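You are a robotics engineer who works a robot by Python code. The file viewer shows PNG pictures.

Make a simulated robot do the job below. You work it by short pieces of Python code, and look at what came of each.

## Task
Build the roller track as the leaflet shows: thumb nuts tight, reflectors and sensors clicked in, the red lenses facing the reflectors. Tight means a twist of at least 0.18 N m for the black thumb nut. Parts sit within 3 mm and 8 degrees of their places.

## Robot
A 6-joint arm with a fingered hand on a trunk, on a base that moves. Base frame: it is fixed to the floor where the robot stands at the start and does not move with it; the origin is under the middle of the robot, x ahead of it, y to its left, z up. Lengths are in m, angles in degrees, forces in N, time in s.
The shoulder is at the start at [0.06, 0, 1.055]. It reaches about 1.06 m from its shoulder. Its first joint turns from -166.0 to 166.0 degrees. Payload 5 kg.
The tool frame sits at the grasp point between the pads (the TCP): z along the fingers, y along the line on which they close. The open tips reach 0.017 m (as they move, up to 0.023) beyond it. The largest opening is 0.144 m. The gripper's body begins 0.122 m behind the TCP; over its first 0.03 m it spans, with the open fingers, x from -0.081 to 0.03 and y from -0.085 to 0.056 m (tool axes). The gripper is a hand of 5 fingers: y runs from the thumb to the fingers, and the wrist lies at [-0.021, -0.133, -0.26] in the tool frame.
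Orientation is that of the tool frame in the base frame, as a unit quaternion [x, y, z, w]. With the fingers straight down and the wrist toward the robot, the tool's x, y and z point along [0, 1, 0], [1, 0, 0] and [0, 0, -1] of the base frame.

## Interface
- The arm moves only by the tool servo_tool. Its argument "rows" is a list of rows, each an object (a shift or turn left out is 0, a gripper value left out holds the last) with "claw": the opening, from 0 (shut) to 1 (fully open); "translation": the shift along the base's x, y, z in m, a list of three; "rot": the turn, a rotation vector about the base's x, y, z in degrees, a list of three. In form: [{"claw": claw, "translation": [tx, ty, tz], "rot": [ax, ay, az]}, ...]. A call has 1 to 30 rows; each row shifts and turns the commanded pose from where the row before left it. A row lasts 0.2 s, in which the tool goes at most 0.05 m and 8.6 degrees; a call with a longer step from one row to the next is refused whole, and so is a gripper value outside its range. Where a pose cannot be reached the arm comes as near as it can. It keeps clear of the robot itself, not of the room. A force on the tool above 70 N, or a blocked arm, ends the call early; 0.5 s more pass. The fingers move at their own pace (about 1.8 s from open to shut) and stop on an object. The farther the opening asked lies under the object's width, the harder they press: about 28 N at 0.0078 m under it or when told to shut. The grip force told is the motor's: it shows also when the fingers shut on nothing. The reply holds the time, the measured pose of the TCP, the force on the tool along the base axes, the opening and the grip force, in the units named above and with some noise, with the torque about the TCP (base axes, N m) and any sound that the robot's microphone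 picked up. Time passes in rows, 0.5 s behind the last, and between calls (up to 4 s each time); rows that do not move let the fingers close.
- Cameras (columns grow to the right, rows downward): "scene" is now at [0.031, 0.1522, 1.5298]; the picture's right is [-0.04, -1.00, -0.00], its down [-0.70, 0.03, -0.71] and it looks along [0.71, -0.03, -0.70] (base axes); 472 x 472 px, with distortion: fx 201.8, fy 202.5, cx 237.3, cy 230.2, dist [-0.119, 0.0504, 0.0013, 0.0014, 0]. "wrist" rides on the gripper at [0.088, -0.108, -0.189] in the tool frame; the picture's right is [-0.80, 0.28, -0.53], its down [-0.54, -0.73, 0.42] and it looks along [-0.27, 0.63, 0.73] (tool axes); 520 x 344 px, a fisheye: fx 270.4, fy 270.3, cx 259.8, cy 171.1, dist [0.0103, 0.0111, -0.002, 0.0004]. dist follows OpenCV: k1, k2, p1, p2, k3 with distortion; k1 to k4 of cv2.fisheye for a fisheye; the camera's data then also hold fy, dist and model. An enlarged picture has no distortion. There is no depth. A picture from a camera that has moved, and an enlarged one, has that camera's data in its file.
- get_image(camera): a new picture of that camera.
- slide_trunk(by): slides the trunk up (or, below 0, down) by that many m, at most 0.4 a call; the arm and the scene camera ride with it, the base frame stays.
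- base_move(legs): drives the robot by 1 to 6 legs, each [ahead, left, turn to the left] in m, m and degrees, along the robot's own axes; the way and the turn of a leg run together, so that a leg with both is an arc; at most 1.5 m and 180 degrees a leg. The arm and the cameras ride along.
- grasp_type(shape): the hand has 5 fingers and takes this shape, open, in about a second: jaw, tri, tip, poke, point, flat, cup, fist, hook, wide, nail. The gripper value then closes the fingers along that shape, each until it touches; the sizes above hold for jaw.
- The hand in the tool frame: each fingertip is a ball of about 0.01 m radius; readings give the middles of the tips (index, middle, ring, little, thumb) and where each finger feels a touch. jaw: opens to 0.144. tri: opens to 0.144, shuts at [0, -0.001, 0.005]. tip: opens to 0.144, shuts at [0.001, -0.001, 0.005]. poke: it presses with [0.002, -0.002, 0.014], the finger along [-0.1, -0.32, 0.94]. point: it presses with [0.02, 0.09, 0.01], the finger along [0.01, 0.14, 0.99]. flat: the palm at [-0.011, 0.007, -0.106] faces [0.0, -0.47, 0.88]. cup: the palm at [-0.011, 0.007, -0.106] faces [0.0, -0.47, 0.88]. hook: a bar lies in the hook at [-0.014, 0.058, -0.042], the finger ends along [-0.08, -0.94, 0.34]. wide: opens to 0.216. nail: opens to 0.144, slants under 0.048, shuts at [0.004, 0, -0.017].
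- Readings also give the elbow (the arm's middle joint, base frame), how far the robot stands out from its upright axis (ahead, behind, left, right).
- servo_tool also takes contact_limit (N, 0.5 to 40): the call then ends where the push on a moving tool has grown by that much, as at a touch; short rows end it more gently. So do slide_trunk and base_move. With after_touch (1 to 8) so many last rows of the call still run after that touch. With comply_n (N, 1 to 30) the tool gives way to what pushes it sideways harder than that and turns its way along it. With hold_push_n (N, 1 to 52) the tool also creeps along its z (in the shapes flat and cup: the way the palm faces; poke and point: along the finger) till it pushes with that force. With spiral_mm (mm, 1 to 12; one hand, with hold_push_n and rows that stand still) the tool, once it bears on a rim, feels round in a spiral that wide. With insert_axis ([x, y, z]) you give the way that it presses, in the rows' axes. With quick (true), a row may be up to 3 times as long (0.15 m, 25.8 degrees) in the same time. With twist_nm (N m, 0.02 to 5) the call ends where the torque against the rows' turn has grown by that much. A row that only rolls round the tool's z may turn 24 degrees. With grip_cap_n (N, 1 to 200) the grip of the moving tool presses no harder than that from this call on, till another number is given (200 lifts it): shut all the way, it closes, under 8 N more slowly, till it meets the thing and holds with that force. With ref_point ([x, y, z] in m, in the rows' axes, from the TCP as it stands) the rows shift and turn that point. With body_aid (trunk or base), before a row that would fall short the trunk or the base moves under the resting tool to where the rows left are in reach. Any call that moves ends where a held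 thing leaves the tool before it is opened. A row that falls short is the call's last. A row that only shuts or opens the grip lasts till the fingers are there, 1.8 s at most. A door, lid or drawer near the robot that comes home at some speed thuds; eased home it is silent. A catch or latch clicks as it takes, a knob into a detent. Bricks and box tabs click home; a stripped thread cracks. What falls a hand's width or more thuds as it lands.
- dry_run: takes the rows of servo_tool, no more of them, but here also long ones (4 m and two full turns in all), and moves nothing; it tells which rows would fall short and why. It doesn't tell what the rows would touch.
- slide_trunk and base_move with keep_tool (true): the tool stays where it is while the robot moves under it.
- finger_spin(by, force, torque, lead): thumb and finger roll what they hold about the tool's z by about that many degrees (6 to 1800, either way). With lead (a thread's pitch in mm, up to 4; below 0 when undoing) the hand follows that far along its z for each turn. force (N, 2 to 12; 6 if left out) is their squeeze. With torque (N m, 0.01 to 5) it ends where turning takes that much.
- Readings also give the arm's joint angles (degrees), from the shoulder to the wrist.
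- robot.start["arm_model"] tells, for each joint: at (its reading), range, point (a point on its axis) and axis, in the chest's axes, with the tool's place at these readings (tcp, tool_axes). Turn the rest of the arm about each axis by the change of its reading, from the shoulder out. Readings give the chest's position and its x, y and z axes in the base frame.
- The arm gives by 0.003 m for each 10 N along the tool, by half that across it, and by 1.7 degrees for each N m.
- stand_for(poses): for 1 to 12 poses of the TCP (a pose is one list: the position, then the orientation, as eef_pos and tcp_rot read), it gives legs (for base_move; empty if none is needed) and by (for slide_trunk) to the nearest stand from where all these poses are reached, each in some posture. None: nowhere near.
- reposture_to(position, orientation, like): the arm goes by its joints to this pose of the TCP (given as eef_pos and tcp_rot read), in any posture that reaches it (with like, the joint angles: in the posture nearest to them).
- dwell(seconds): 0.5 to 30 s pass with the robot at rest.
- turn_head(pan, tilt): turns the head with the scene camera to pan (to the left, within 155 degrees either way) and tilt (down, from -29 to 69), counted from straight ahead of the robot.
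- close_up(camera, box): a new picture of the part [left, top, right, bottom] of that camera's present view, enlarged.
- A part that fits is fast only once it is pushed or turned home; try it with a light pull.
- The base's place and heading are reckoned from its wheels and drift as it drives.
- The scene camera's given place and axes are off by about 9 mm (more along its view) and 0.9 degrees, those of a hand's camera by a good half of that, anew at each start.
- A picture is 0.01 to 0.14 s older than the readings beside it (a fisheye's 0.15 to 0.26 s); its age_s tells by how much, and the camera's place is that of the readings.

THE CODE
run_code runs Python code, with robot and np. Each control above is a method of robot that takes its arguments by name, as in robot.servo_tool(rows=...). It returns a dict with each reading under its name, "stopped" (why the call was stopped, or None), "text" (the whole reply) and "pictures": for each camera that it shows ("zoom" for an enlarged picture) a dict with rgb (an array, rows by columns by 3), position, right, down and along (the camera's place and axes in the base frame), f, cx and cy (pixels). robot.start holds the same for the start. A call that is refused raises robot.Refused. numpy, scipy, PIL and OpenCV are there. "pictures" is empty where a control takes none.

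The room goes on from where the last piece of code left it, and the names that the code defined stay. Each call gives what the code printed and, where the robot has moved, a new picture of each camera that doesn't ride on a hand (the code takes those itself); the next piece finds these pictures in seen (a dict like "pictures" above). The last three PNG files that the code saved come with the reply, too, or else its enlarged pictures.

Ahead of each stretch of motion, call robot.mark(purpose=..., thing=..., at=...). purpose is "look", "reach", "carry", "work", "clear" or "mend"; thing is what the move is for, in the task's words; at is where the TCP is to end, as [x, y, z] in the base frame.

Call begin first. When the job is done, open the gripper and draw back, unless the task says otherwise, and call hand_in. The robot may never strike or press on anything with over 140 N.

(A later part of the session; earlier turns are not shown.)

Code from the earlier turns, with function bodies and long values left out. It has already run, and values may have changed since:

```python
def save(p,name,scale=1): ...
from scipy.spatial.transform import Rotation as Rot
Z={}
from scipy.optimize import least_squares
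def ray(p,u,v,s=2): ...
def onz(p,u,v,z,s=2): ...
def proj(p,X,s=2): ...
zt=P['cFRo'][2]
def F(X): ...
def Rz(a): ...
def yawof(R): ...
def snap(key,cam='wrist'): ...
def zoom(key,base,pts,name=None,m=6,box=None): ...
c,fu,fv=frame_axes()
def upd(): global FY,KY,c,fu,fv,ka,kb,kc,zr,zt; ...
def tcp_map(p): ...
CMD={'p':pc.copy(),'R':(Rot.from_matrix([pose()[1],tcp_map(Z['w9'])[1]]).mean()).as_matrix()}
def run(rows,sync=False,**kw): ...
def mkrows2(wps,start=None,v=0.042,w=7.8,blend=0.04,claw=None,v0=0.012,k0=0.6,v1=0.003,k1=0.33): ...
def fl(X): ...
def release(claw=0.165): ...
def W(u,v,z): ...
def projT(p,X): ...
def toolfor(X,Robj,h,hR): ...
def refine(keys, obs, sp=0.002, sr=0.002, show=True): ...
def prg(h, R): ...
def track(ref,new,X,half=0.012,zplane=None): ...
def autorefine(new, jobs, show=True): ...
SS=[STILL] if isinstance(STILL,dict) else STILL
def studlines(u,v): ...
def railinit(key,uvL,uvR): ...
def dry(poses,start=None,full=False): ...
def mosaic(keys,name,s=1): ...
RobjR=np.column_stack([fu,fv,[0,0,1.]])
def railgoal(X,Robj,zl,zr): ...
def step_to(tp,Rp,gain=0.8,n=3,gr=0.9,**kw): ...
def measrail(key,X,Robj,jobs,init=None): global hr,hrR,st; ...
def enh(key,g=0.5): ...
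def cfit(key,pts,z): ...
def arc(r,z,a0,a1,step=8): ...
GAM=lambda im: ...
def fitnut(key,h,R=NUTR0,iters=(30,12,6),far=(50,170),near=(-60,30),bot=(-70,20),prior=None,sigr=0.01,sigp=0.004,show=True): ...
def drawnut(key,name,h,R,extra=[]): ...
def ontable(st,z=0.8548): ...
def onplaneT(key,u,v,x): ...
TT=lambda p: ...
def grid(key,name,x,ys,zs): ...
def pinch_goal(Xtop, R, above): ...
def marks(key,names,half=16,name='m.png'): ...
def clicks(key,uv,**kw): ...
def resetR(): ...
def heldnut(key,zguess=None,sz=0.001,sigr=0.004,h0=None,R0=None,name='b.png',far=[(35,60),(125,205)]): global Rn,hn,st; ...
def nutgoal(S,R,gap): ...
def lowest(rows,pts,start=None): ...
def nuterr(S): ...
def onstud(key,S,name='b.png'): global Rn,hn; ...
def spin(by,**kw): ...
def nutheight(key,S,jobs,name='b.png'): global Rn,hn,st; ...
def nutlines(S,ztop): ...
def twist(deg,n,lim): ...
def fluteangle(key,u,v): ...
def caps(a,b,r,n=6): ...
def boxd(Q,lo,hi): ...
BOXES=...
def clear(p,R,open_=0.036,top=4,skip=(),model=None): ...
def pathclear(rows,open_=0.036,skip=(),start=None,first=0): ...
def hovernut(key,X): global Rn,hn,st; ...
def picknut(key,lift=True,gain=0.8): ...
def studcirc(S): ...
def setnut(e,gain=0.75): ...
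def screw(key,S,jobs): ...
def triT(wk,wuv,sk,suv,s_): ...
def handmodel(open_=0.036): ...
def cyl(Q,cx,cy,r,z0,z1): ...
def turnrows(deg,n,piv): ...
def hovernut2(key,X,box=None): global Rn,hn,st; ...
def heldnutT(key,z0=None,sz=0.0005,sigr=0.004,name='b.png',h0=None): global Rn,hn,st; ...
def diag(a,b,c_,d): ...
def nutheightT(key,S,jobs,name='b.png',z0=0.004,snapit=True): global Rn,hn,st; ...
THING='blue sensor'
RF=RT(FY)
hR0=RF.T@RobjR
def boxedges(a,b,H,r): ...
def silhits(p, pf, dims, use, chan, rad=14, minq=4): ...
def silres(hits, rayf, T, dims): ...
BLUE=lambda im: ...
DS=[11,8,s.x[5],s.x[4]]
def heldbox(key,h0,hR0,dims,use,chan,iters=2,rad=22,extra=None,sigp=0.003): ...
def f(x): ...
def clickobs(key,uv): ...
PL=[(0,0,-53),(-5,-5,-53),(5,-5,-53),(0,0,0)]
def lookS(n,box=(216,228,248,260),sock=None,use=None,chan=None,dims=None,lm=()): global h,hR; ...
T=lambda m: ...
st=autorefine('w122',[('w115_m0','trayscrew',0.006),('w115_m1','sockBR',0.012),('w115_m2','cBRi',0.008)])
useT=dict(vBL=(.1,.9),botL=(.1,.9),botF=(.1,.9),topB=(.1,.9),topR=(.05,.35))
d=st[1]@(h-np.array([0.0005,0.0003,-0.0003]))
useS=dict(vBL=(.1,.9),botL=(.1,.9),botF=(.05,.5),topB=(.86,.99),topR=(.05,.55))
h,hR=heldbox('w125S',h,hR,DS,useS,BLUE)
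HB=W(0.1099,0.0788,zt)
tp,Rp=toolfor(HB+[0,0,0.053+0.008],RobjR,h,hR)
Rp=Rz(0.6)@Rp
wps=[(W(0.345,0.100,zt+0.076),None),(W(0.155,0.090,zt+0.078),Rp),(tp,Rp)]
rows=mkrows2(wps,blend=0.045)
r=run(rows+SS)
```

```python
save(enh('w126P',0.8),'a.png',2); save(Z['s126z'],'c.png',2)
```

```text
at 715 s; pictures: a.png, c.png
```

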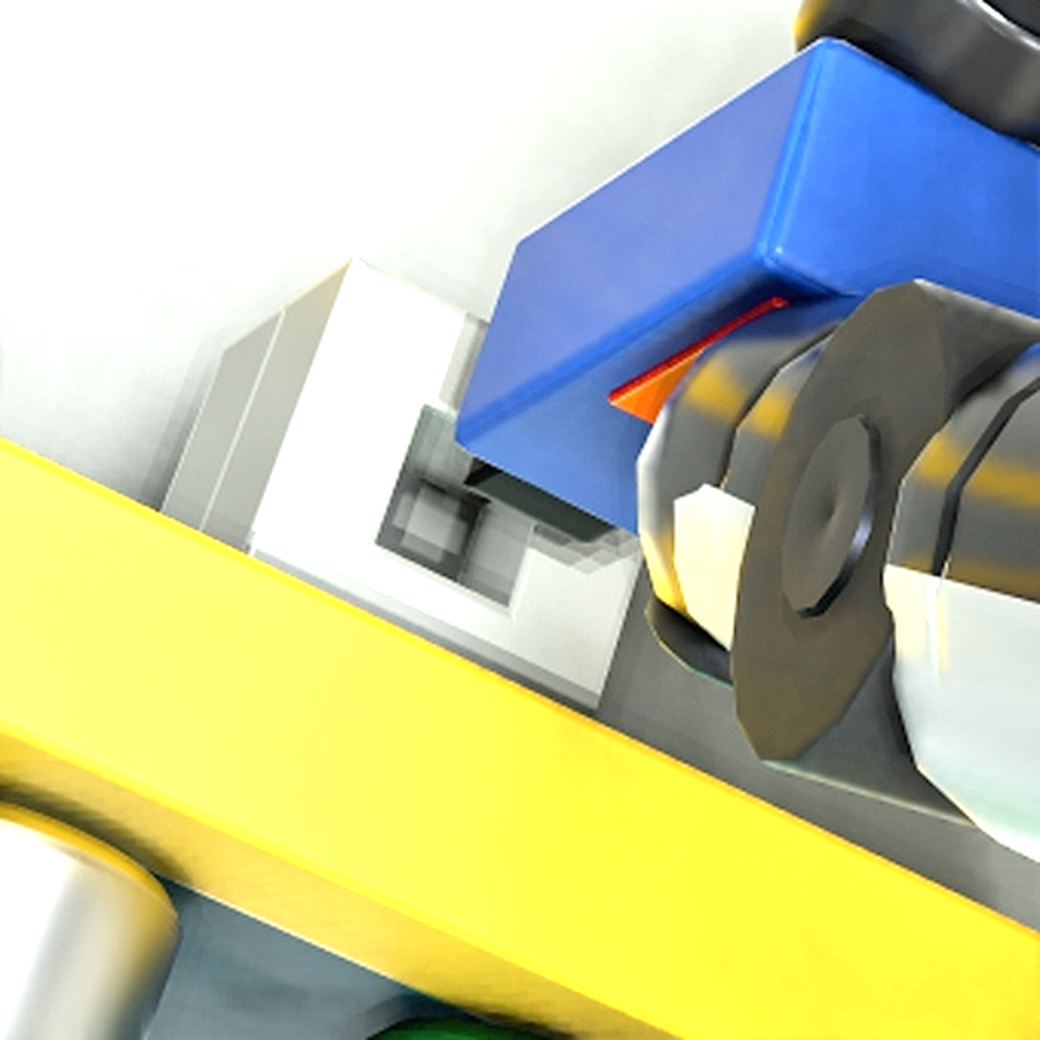

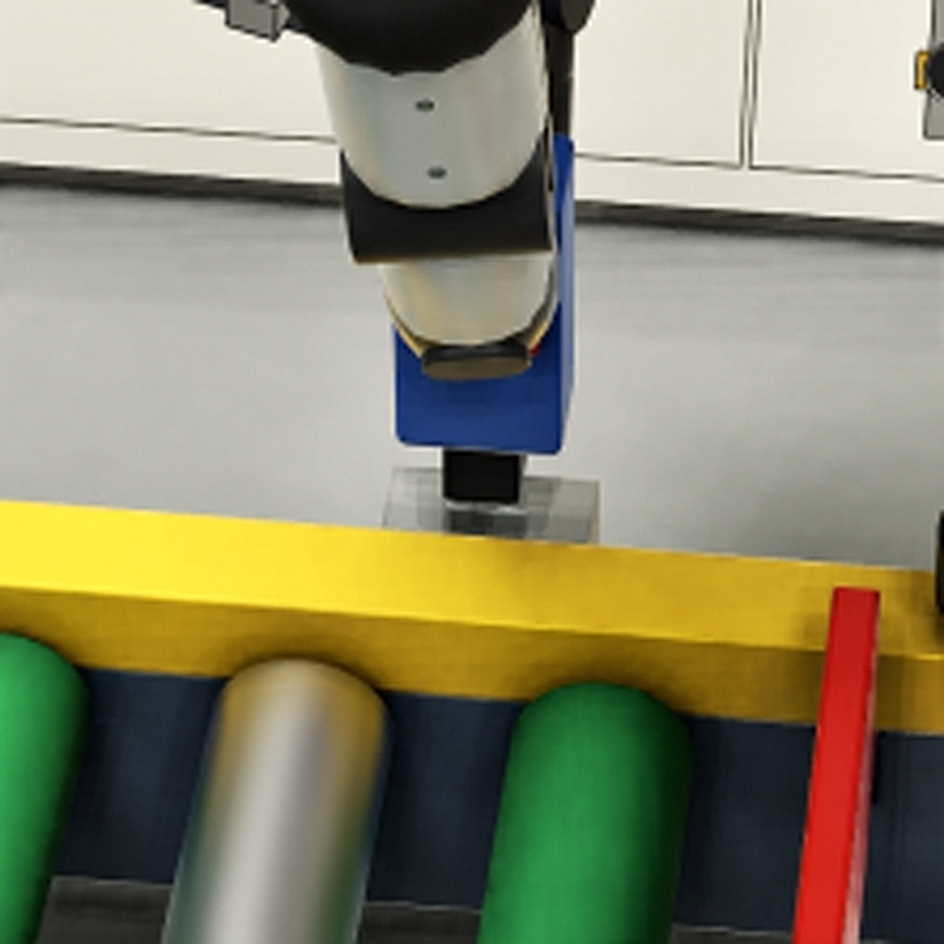

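```python
ob=clickobs('w126',[None,(774,263),None])
ob+=[('w126_m2',W(-0.0797,0.0716,zt+0.0413),2*261+.5,2*(810-520)+.5)]
s_=0.00533
ob+=[('w126P',W(0.1099-s_,0.07885-s_,zt),376,543),('w126P',W(0.1099+s_,0.07885-s_,zt),509,606),('w126P',W(0.1099-s_,0.07885+s_,zt),422,405)]
refine('w126',ob); st=tcp_map(Z['w126']); print(F(st[0]))
p=Z['w126P']
for q in [(376,543),(509,606),(422,405),(356,259)]: print(q,F(onz(p,*q,zt)))
for m in PL: print(m,F(st[0]+st[1]@(h+hR@(np.array(m)/1000))))
print(projT(p,h+np.array([(-4.9,-4.9,-52.8),(4.9,-4.9,-52.8)])/1000@hR.T))
ps=Z['s126z']
T=lambda m: st[0]+st[1]@(h+hR@(np.array(m,float)/1000))
print('blk',proj(ps,W(0.096,0.0917,zt)),proj(ps,W(0.1238,0.0917,zt)))
for m in [(-10.5,-7.5,-41.5),(10.3,-7.3,-41.7),(-4.9,-4.9,-52.9),(4.9,-4.9,-52.9)]: print(m,proj(ps,T(m)))
```

```text
adj [ 0.02  0.03 -0.24] [2.2 0.6 0.9] res [ 2.3 -2.4  1.1 -1.9 -1.9  2.1 -2.8  2.2  1.2  0.3]
[111.4247  80.9533  61.6522]
(376, 543) [104.6477  73.7098   0.    ]
(509, 606) [115.3768  73.7472   0.    ]
(422, 405) [104.4792  84.1645   0.    ]
(356, 259) [96.1972 91.7993  0.    ]
(0, 0, -53) [110.7553  80.8418   9.6421]
(-5, -5, -53) [105.7351  75.8622   9.6824]
(5, -5, -53) [115.735   75.8215   9.6474]
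(0, 0, 0) [110.9416  81.0828  62.6412]
[[462.466  485.043 ]
 [585.1324 545.5738]]
blk [394.1417 461.9963] [597.5844 477.0771]
(-10.5, -7.5, -41.5) [404.2942 434.496 ]
(10.3, -7.3, -41.7) [562.3056 447.1416]
(-4.9, -4.9, -52.9) [450.2645 490.1588]
(4.9, -4.9, -52.9) [523.6678 496.0199]
at 715 s; pictures: none, as the robot has not moved
```

```python
HB=W(0.1100,0.0790,zt)
tp,Rp=toolfor(HB+[0,0,0.053+0.003]+0.0002*fu,RobjR,h,hR)
r=step_to(tp,Rp,gain=0.85,n=3)
def lookS(n,box=(216,228,248,260),sock=None,use=None,chan=None,dims=None,LM=None):
    global h,hR,st
    k='w%d'%n; snap(k); zoom(k+'S',k,None,None,box=[200,195,280,275])
    h,hR=heldbox(k+'S',h,hR,dims or DS,use or useS,chan or BLUE)
    zoom(k+'P',k,None,None,box=list(box))
    if LM:
        st=autorefine(k,LM)
        for m in PL: print(m,F(st[0]+st[1]@(h+hR@(np.array(m)/1000))))
    save(enh(k+'P',0.9),'a.png',2)
    s='s%d'%n; snap(s,'scene'); g=np.array(sock)+[0,0,0.01]; zoom(s+'z',s,[g+0.015,g-0.015],'c.png',m=2)
LMB=[('w126_m1','trayscrew',0.007),('w126_m2',W(-0.0797,0.0716,zt+0.0413),0.008),('w126P',W(0.096,0.092,zt),0.005)]
lookS(127,sock=HB,LM=LMB)
```

```text
step [-1.7  0.9 -6.6] [-0.21 -0.21  0.21]
t 716.3 p [0.6582 0.0313 0.954 ] yaw -10.3 err [0.3 0.6 0.7] [ 0.14 -0.02 -0.71] F [0.5, 0.0, 0.3] T [-0.02, 0.03, 0.0] w 0.0117 g 24.6 ['touch: [[0.0011, 0.0082, 0.0052], -, -, -, [-0.0001, -0.0073, 0.0037]]']
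w127S 35 rms 0.014 h [ 0.55  0.06 -1.06] rot [ 0.99 -0.94 -2.52] sd [0.21 0.31 0.4 ] [0.23 0.14 0.26]
adj [ 0.04  0.07 -0.26] [ 1.1 -0.2  0.2] res [ 0.5  0.2  0.9 -1.  -1.   0.7]
(0, 0, -53) [108.4555  78.3483   1.6457]
(-5, -5, -53) [103.4341  73.3698   1.6578]
(5, -5, -53) [113.4339  73.327    1.6078]
(0, 0, 0) [108.7197  78.2105  54.6449]
at 716 s; pictures: scene, a.png, c.png
```

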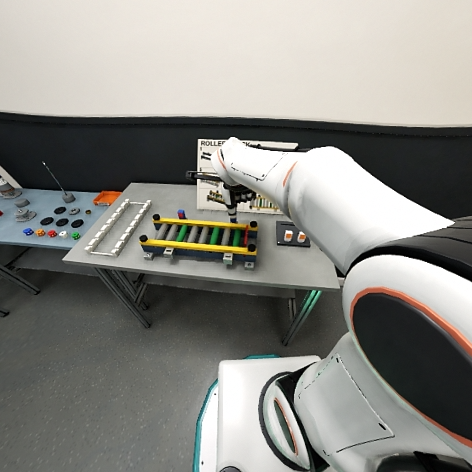

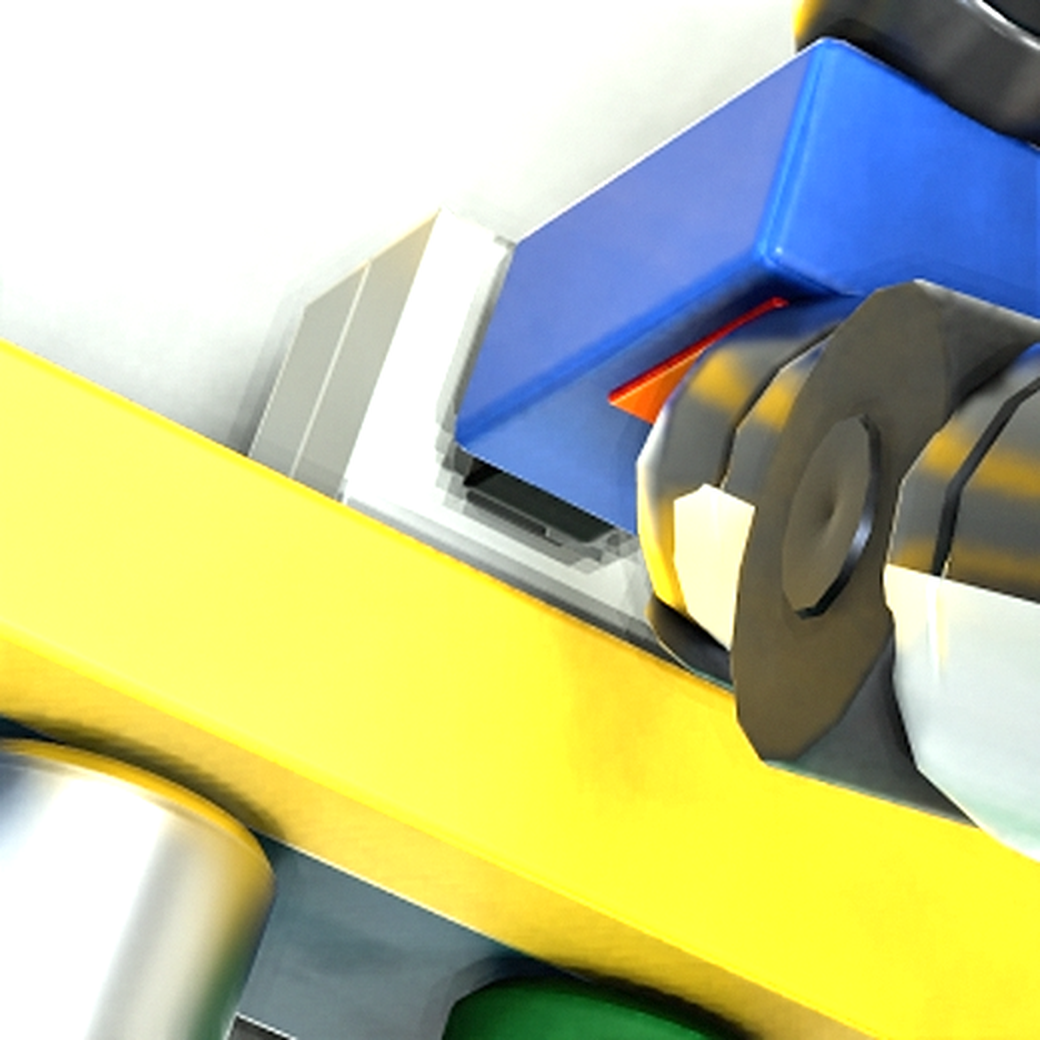

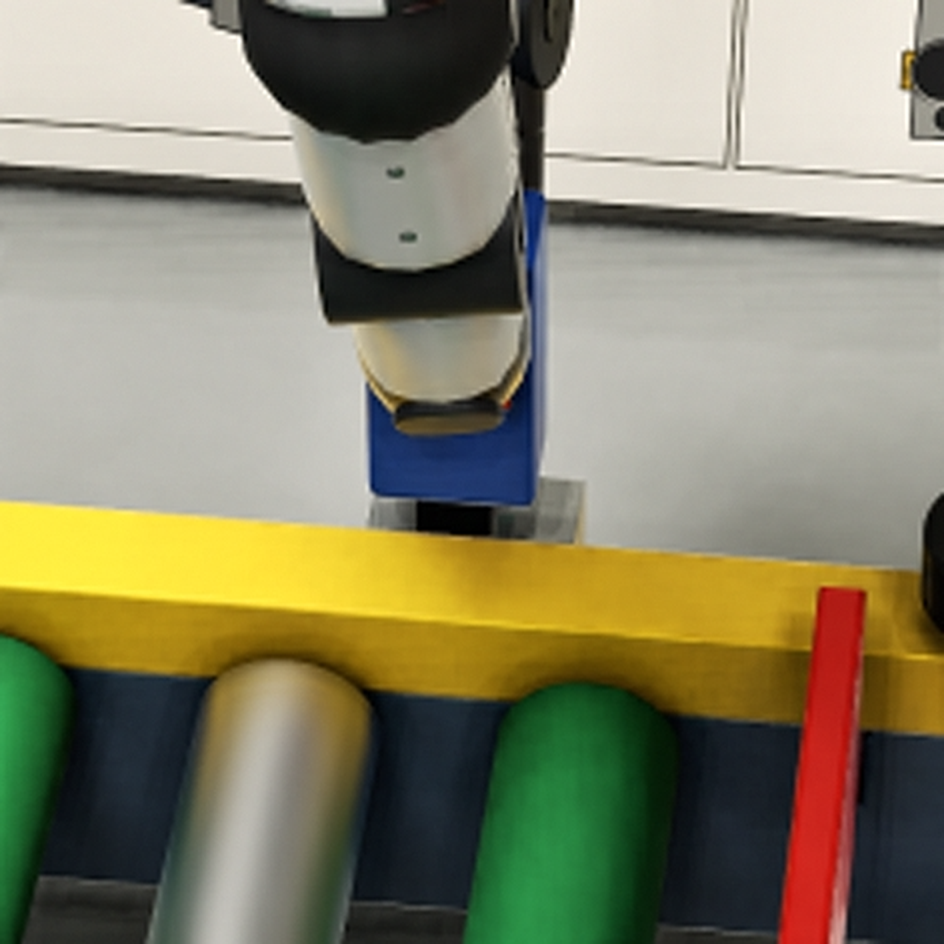

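```python
d=0.0009*fu+0.0005*fv
r=run([{'translation':fl(d*0.6)},{'translation':fl(d*0.4)}]+SS)
lookS(128,sock=HB,LM=LMB)
```

```text
t 717.1 p [0.6605 0.0292 0.9529] yaw -10.3 err [ 2.2 -0.6 -0.4] [ 0.14 -0.02 -0.71] F [0.1, -0.4, -0.6] T [0.0, 0.0, 0.03] w 0.0118 g 24.8 ['touch: [[0.0022, 0.0081, 0.0048], -, -, -, [0.0015, -0.008, 0.0042]]']
w128S 35 rms 0.01 h [ 0.65  0.34 -0.9 ] rot [ 1.31 -0.79 -1.63] sd [0.2  0.29 0.38] [0.22 0.13 0.25]
adj [ 0.08  0.02 -0.15] [-0.   0.8  0.9] res [-0.2  0.3  0.3 -0.5 -0.1  0.2]
(0, 0, -53) [109.7034  79.9099   1.4953]
(-5, -5, -53) [104.6082  75.0071   1.5354]
(5, -5, -53) [114.6061  74.8145   1.4744]
(0, 0, 0) [110.0289  80.005   54.4943]
at 717 s; pictures: scene, a.png, c.png
```

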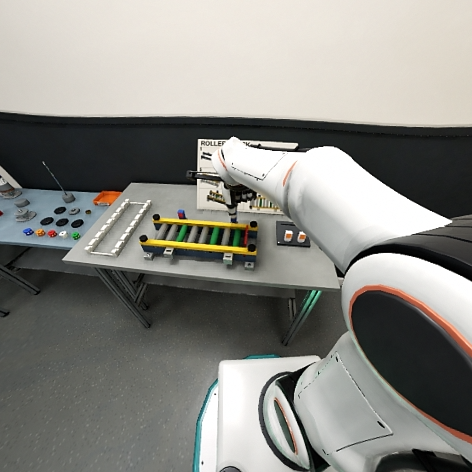

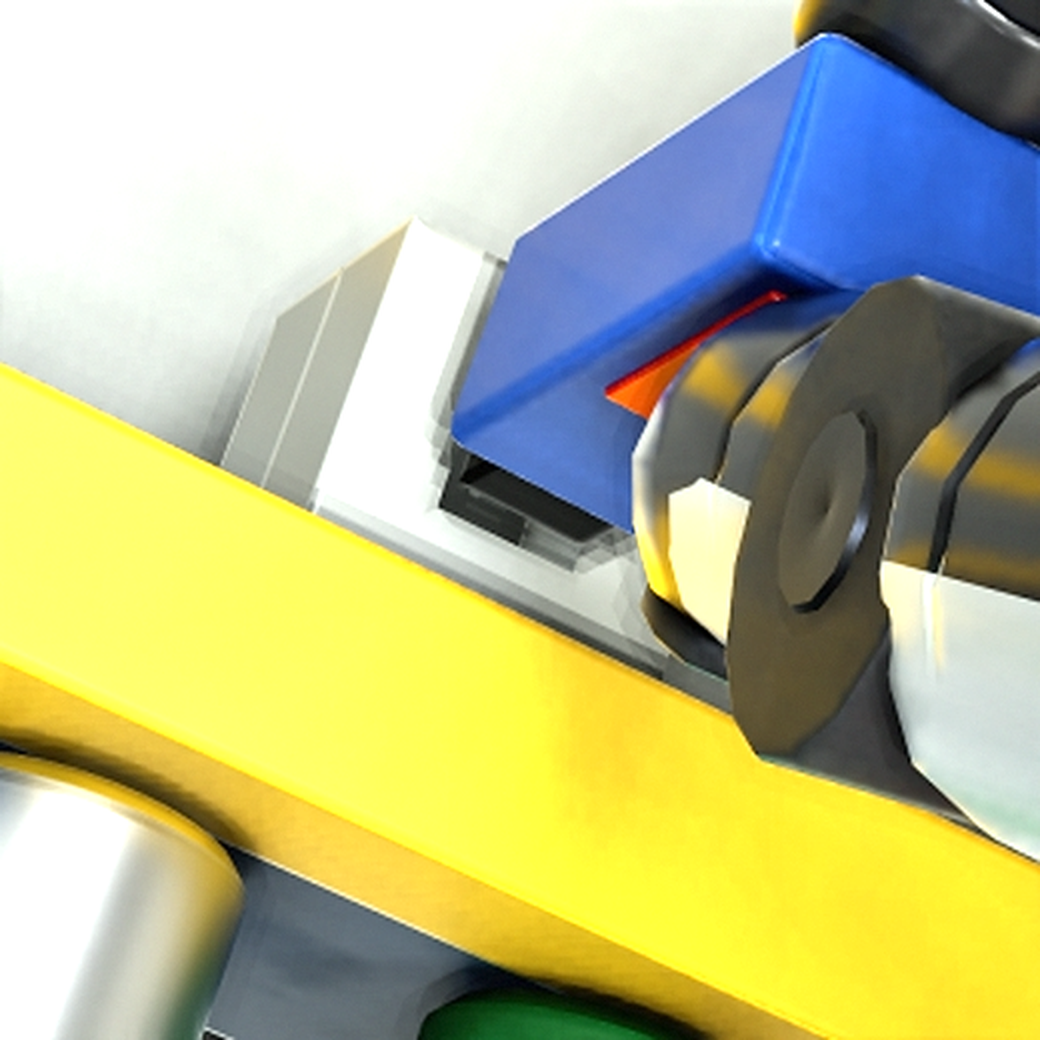

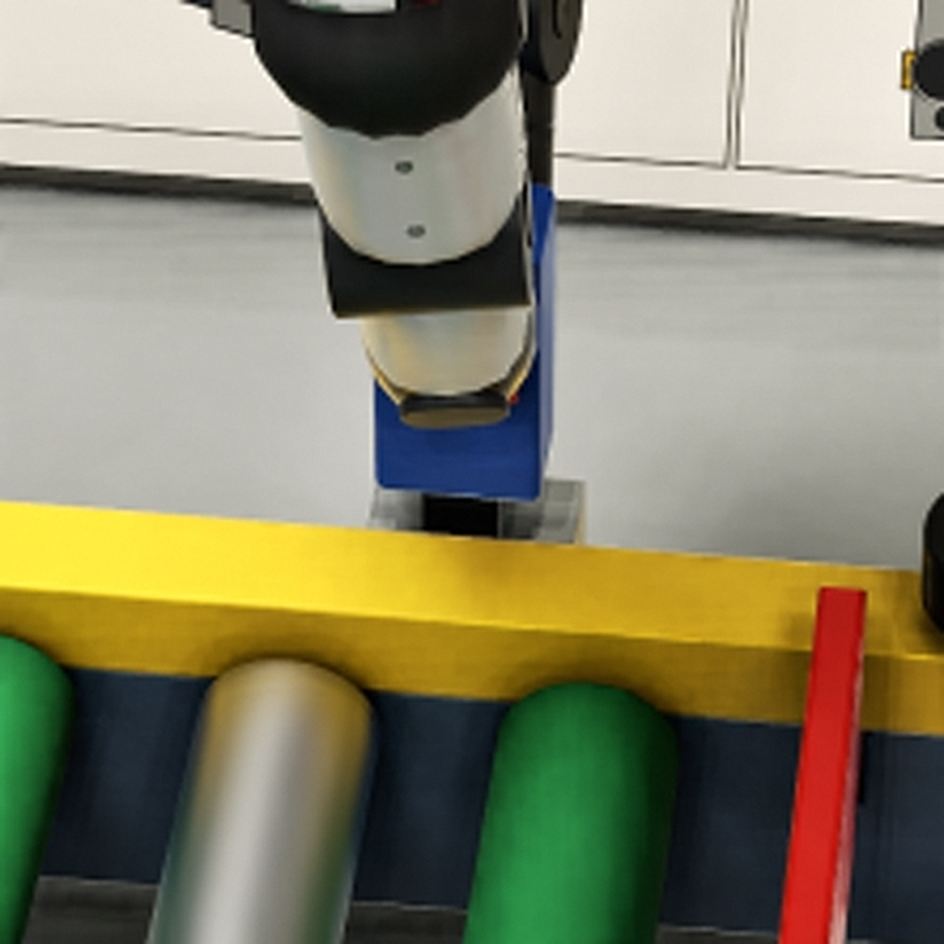

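```python
d=0.0003*fu-0.0003*fv
rows=[{'translation':fl(d+[0,0,-0.0005])}]+[{'translation':[0,0,-0.0007]}]*2+[{'translation':[0,0,-0.001]}]*5
r=run(rows+SS,contact_limit=3)
print(r['stopped'])
lookS(129,sock=HB,LM=LMB)
```

```text
t 719.1 p [0.6582 0.0303 0.9486] yaw -10.3 err [0.3 0.8 2.2] [ 0.14 -0.02 -0.71] F [-0.3, -0.1, -0.1] T [-0.05, -0.03, 0.0] w 0.0118 g 24.6 ['touch: [[0.0024, 0.0078, 0.0053], -, -, -, [0.0015, -0.008, 0.0039]]']
None
w129S 35 rms 0.014 h [ 0.71  0.36 -0.87] rot [ 1.38 -1.79 -1.73] sd [0.2  0.29 0.38] [0.22 0.13 0.25]
adj [ 0.14 -0.03 -0.14] [ 1.4 -1.8  0.9] res [-0.5 -0.2  0.2 -0.9  0.3  0.8]
(0, 0, -53) [110.1234  79.3718  -4.2214]
(-5, -5, -53) [105.0408  74.4558  -4.2413]
(5, -5, -53) [115.039   74.2893  -4.1445]
(0, 0, 0) [109.6153  79.682   48.7753]
at 719 s; pictures: scene, a.png, c.png
```

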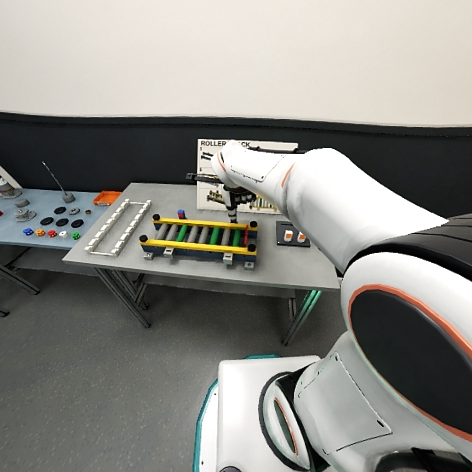

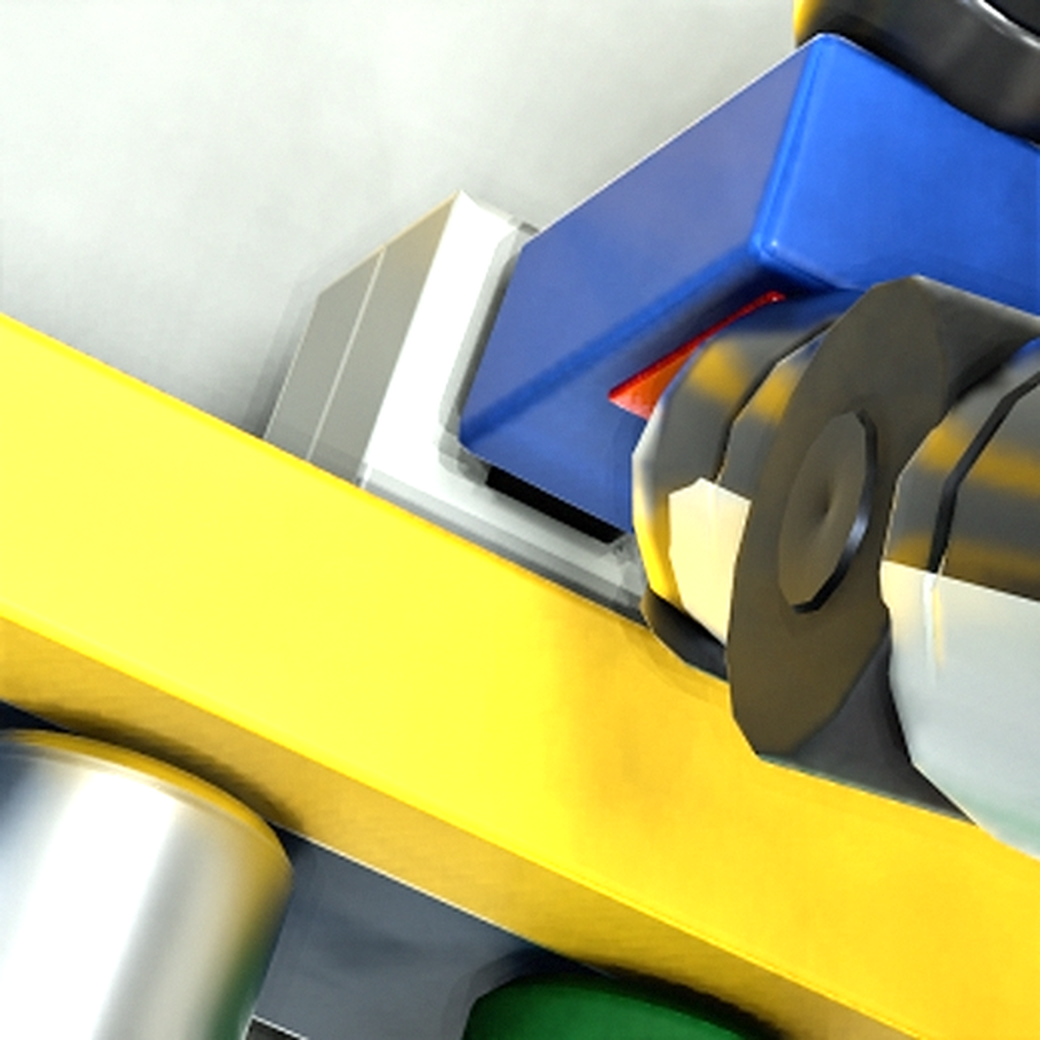

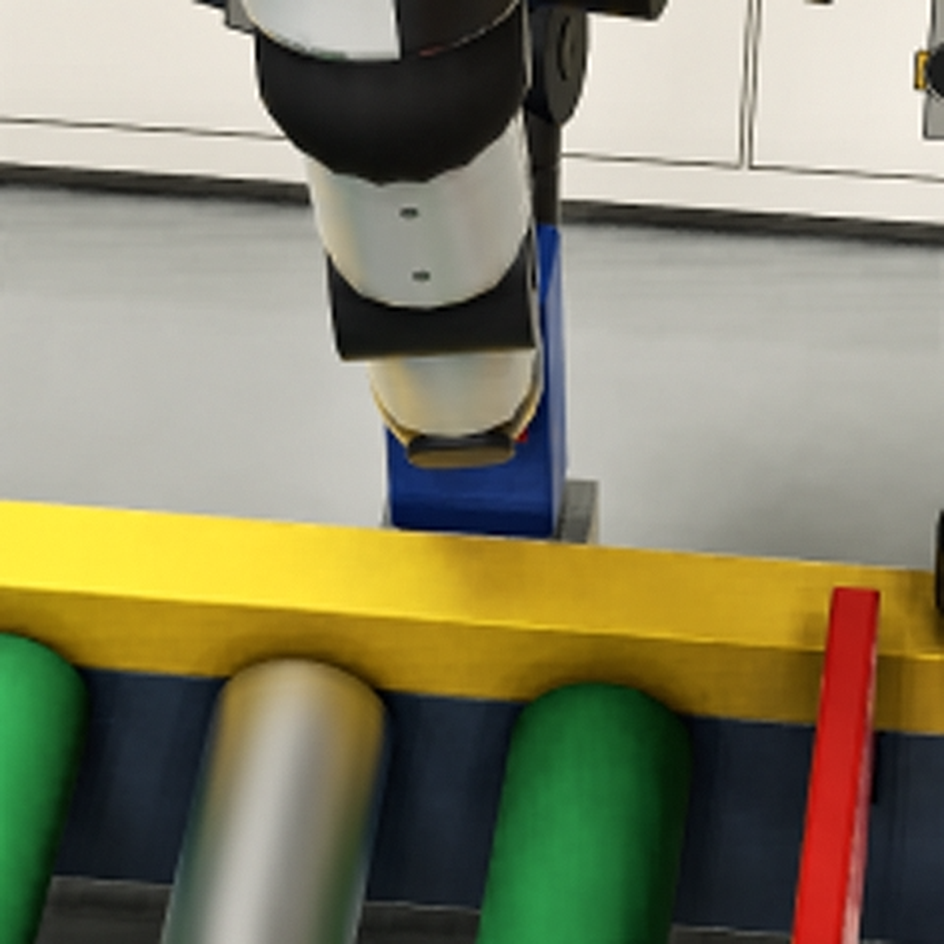

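```python
robot.mark(purpose='work',thing=THING,at=fl(CMD['p']-[0,0,0.007]))
d=0.0004*fu-0.0003*fv
rows=[{'translation':fl(d/3+[0,0,-0.0015])}]*3+[{'translation':[0,0,-0.001]}]*9
r=run(rows+SS,contact_limit=16)
print(r['stopped'])
snap('w130'); zoom('w130P','w130',None,None,box=[216,228,248,260]); save(enh('w130P',0.9),'a.png',2)
```

```text
t 721.9 p [0.6594 0.03   0.9393] yaw -10.2 err [1.8 0.8 6.4] [ 0.44 -0.38 -0.63] F [-2.2, -1.6, 12.5] T [0.0, -0.03, 0.01] w 0.0118 g 24.8 ['touch: [[0.0019, 0.0081, 0.0046], -, -, -, [0.0012, -0.0084, 0.0049]]', 'heard: snap']
None
at 722 s; pictures: scene, a.png
```

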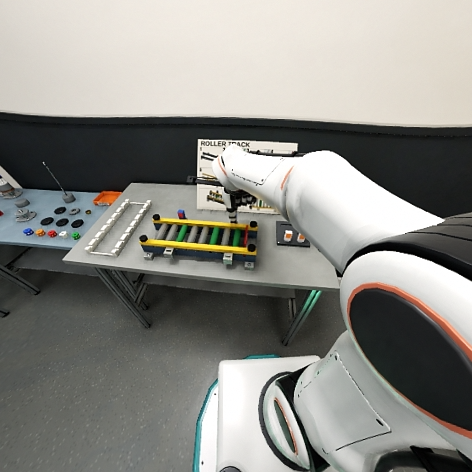

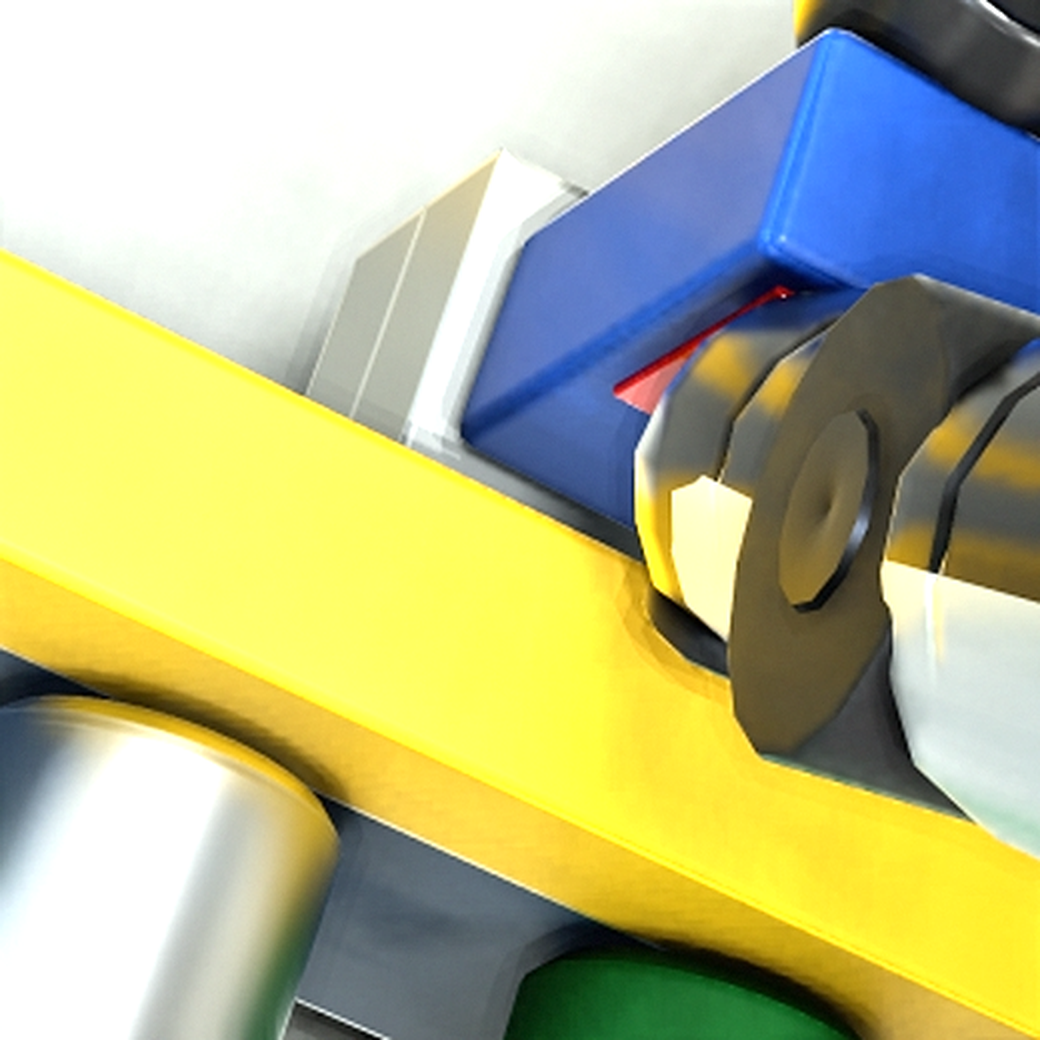

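```python
rows=[{'translation':[0,0,z]} for z in (0.003,0.003,0.002,0.0012,0.0008)]
r=run(rows+SS+SS)
```

```text
t 723.4 p [0.6583 0.03   0.9404] yaw -10.1 err [ 0.7  0.8 -2.5] [-0.01  0.15 -0.55] F [0.6, -2.6, -5.1] T [-0.04, 0.0, -0.01] w 0.0116 g 25.3 ['mean force: [-0.39, -2.47, -4.42]', 'touch: [[0.0013, 0.0077, 0.005], -, -, -, [0.0005, -0.0073, 0.0037]]']
at 723 s; pictures: scene
```

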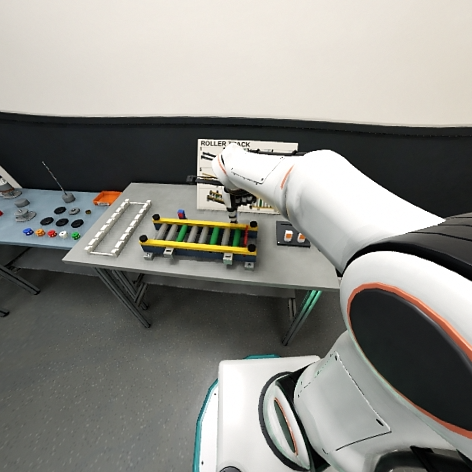

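```python
release(0.16)
BOXES['senR']=((99,71,0),(121,87,42))
THING='white reflector'
g=W(0.3154,0.0572,zt-0.004)
hov=g+[0,0,0.022]
wps=[(CMD['p']+[0,0,0.040],None),(W(0.290,0.060,zt+0.072),Rz(0.5)@RF),(g+[0,0,0.045],None),(hov,None)]
rows=mkrows2(wps,blend=[0.016,0.03,0.015])
print(len(rows),pathclear(rows,open_=0.024,skip=('refL',),first=3),dry([(hov,RF)]))
robot.mark(purpose='reach',thing=THING,at=fl(g))
r=run(rows+SS)
snap('w131'); zoom('w131S','w131',None,'a.png',box=[195,200,275,280]); save(Z['w131'],'b.png',2)
st=autorefine('w131',[('w115_m0','trayscrew',0.006),('w115_m2','cBRi',0.008)])
print(F(st[0]),yawof(st[1])-FY)
marks('w131',['trayscrew','cBRi','cFRo','screwFR'])
```

```text
t 726.0 p [0.6579 0.0298 0.9406] yaw -10.2 err [ 0.3  0.6 -2.3] [ 0.14 -0.03 -0.63] F [0.1, 0.1, 0.4] T [-0.01, 0.02, 0.03] w 0.0238 g 0.2 ['mean force: [0.19, -0.07, -0.32]']
13 (45.3, 'refR', 12) every row is in reach
t 729.0 p [ 0.6104 -0.1697  0.9185] yaw -7.9 err [-0.2  0.5  0. ] [-0.   -0.   -0.67] F [-0.3, 0.8, 0.4] T [0.03, 0.0, -0.04] w 0.0238 g 0.0 []
adj [-0.02 -0.03  0.01] [ 1.9 -1.   0.3] res [ 0.1 -0.2  0.   0.1]
[315.3739  58.6125  19.2894] -0.27135485170396834
0 trayscrew [270.  261.4]
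1 cBRi [270.3 263.6]
2 cFRo [292.7 249.4]
3 screwFR [283.6 248.4]
at 729 s; pictures: scene, a.png, b.png, m.png
```

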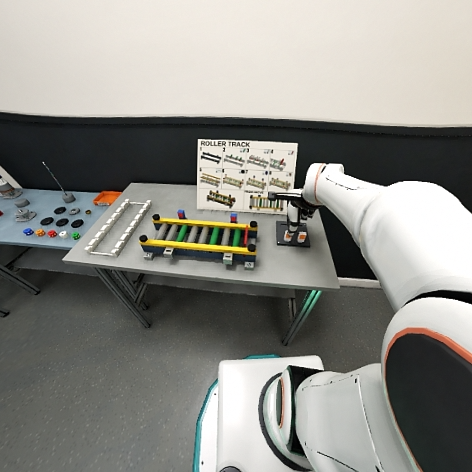

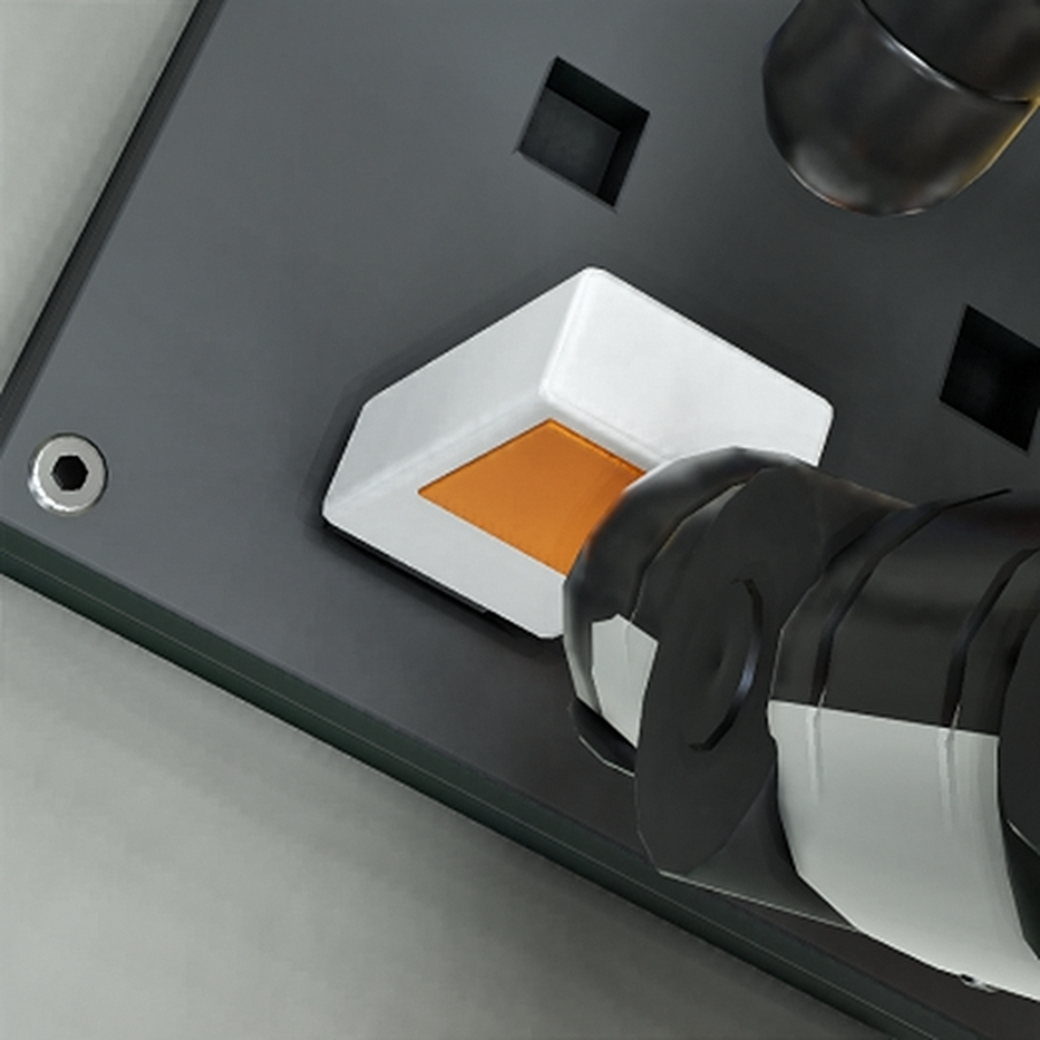

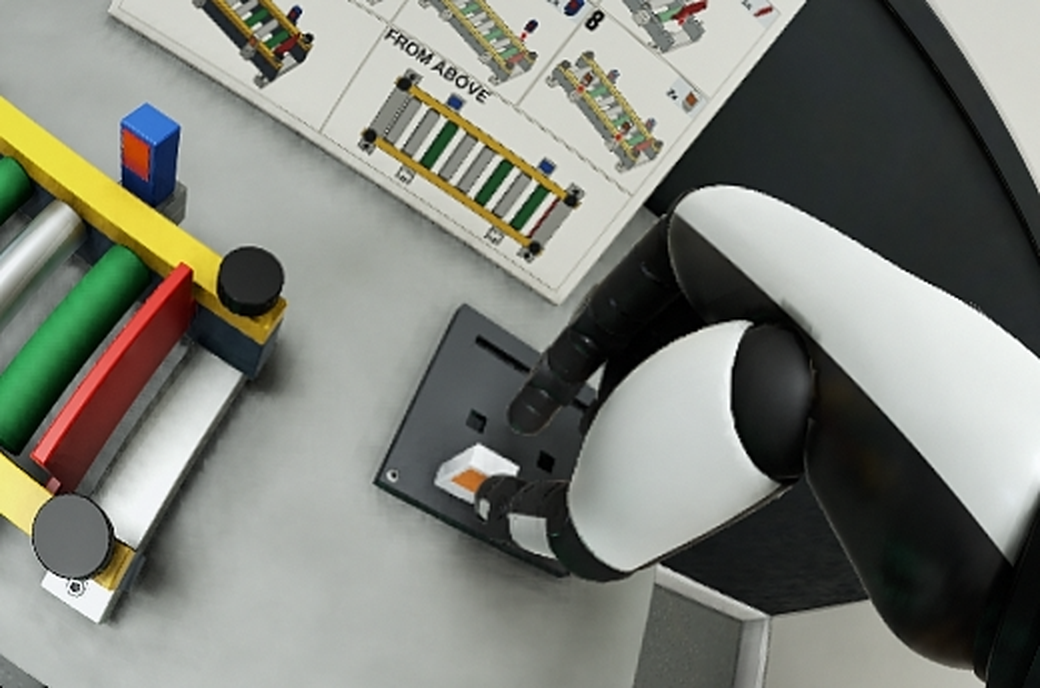

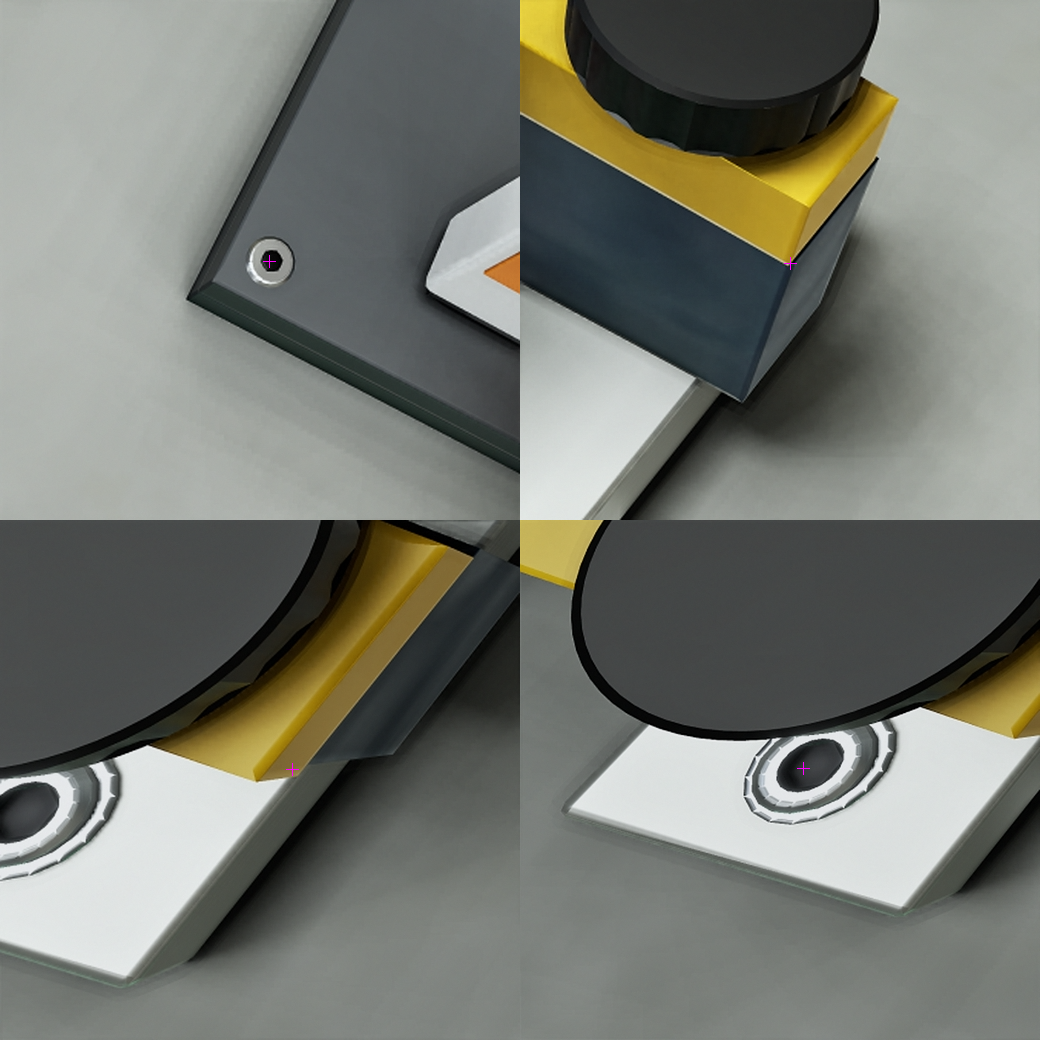

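```python
LUMI=lambda im: im.mean(2)
X0=W(0.315,0.057,0.899); dims=[12,6,42,1.5]
HS={}
for k,use in [('w131S',dict(vBL=(.1,.9),botL=(.1,.9),botF=(.1,.9),topB=(.1,.9),topR=(.05,.35))),('w116S',dict(vBL=(.1,.9),botL=(.1,.9),botF=(.05,.8),topB=(.1,.9),topR=(.1,.9),vFR=(.1,.9)))]:
    if k=='w116S': Z[k]['adj']=Z['w115']['adj']
    HS[k]=silhits(Z[k],lambda M:proj(Z[k],X0+M/1000@RobjR.T),dims,use,LUMI,rad=22); print(k,len(HS[k]))
def f(x):
    R=Rot.from_rotvec(x[6:9]).as_matrix()@RobjR; dm=[x[3],x[4],x[5],x[12]]; out=[]
    for i,k in enumerate(HS):
        X=X0+x[:3]/1000+(x[9:12]/1000 if i==1 else 0)
        out+=list(silres(HS[k],lambda u,v:ray(Z[k],u,v),lambda m:X+R@m/1000,dm)/0.05)
    return np.r_[out,x[6:9]/0.004,x[2]/0.5,x[9:12]/2,(x[12]-1.5)/0.3]
s=least_squares(f,np.r_[0,0,0,12,6,42,0,0,0,0,0,0,1.5],loss='soft_l1'); print(np.round(s.x,3),np.degrees(s.x[6:9]),np.round(np.std(s.fun),2))
```

```text
w131S 35
w116S 42
[ 0.317 -0.285  0.03  11.996  5.961 41.661  0.001  0.003  0.002 -0.545  0.222  2.345  1.512] [0.079  0.1895 0.126 ] 0.41
at 729 s; pictures: none, as the robot has not moved
```

```python
DR=[12,6,42,1.68]
h0=st[1].T@(X0-st[0])
h,hR=heldbox('w131S',h0,st[1].T@RobjR,DR,useT,LUMI)
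d=st[1]@(h-np.array([0.0005,0.0,-0.0015])); d[:2]*=0.9; print(d*1000)
rows=mkrows2([(CMD['p']+d,Rz(0.6)@CMD['R'])],v=0.005,v0=0.004,v1=0.002)
r=run(rows+SS,contact_limit=4)
snap('w132'); zoom('w132S','w132',None,'a.png',box=[200,195,280,275])
useR=dict(vBL=(.1,.9),botL=(.1,.9),botF=(.05,.5),topB=(.1,.95),topR=(.05,.55))
h,hR=heldbox('w132S',np.array([0.0005,0.0,-0.0015]),hR0,DR,useR,LUMI)
```

```text
w131S 35 rms 0.008 h [ 0.39 -1.62 20.06] rot [-0.13 -0.29 -0.16] sd [0.16 0.19 0.32] [0.09 0.1  0.14]
[ -1.4518   0.1327 -21.5603]
t 730.5 p [ 0.6099 -0.169   0.8971] yaw -7.4 err [0.8 1.  0.2] [ 0.09  0.08 -0.79] F [-0.1, 0.3, 0.4] T [-0.02, 0.0, -0.01] w 0.0238 g 0.1 []
w132S 35 rms 0.01 h [-0.16 -0.54 -2.29] rot [-0.12 -0.26  0.39] sd [0.16 0.19 0.29] [0.11 0.11 0.17]
at 731 s; pictures: scene, a.png
```

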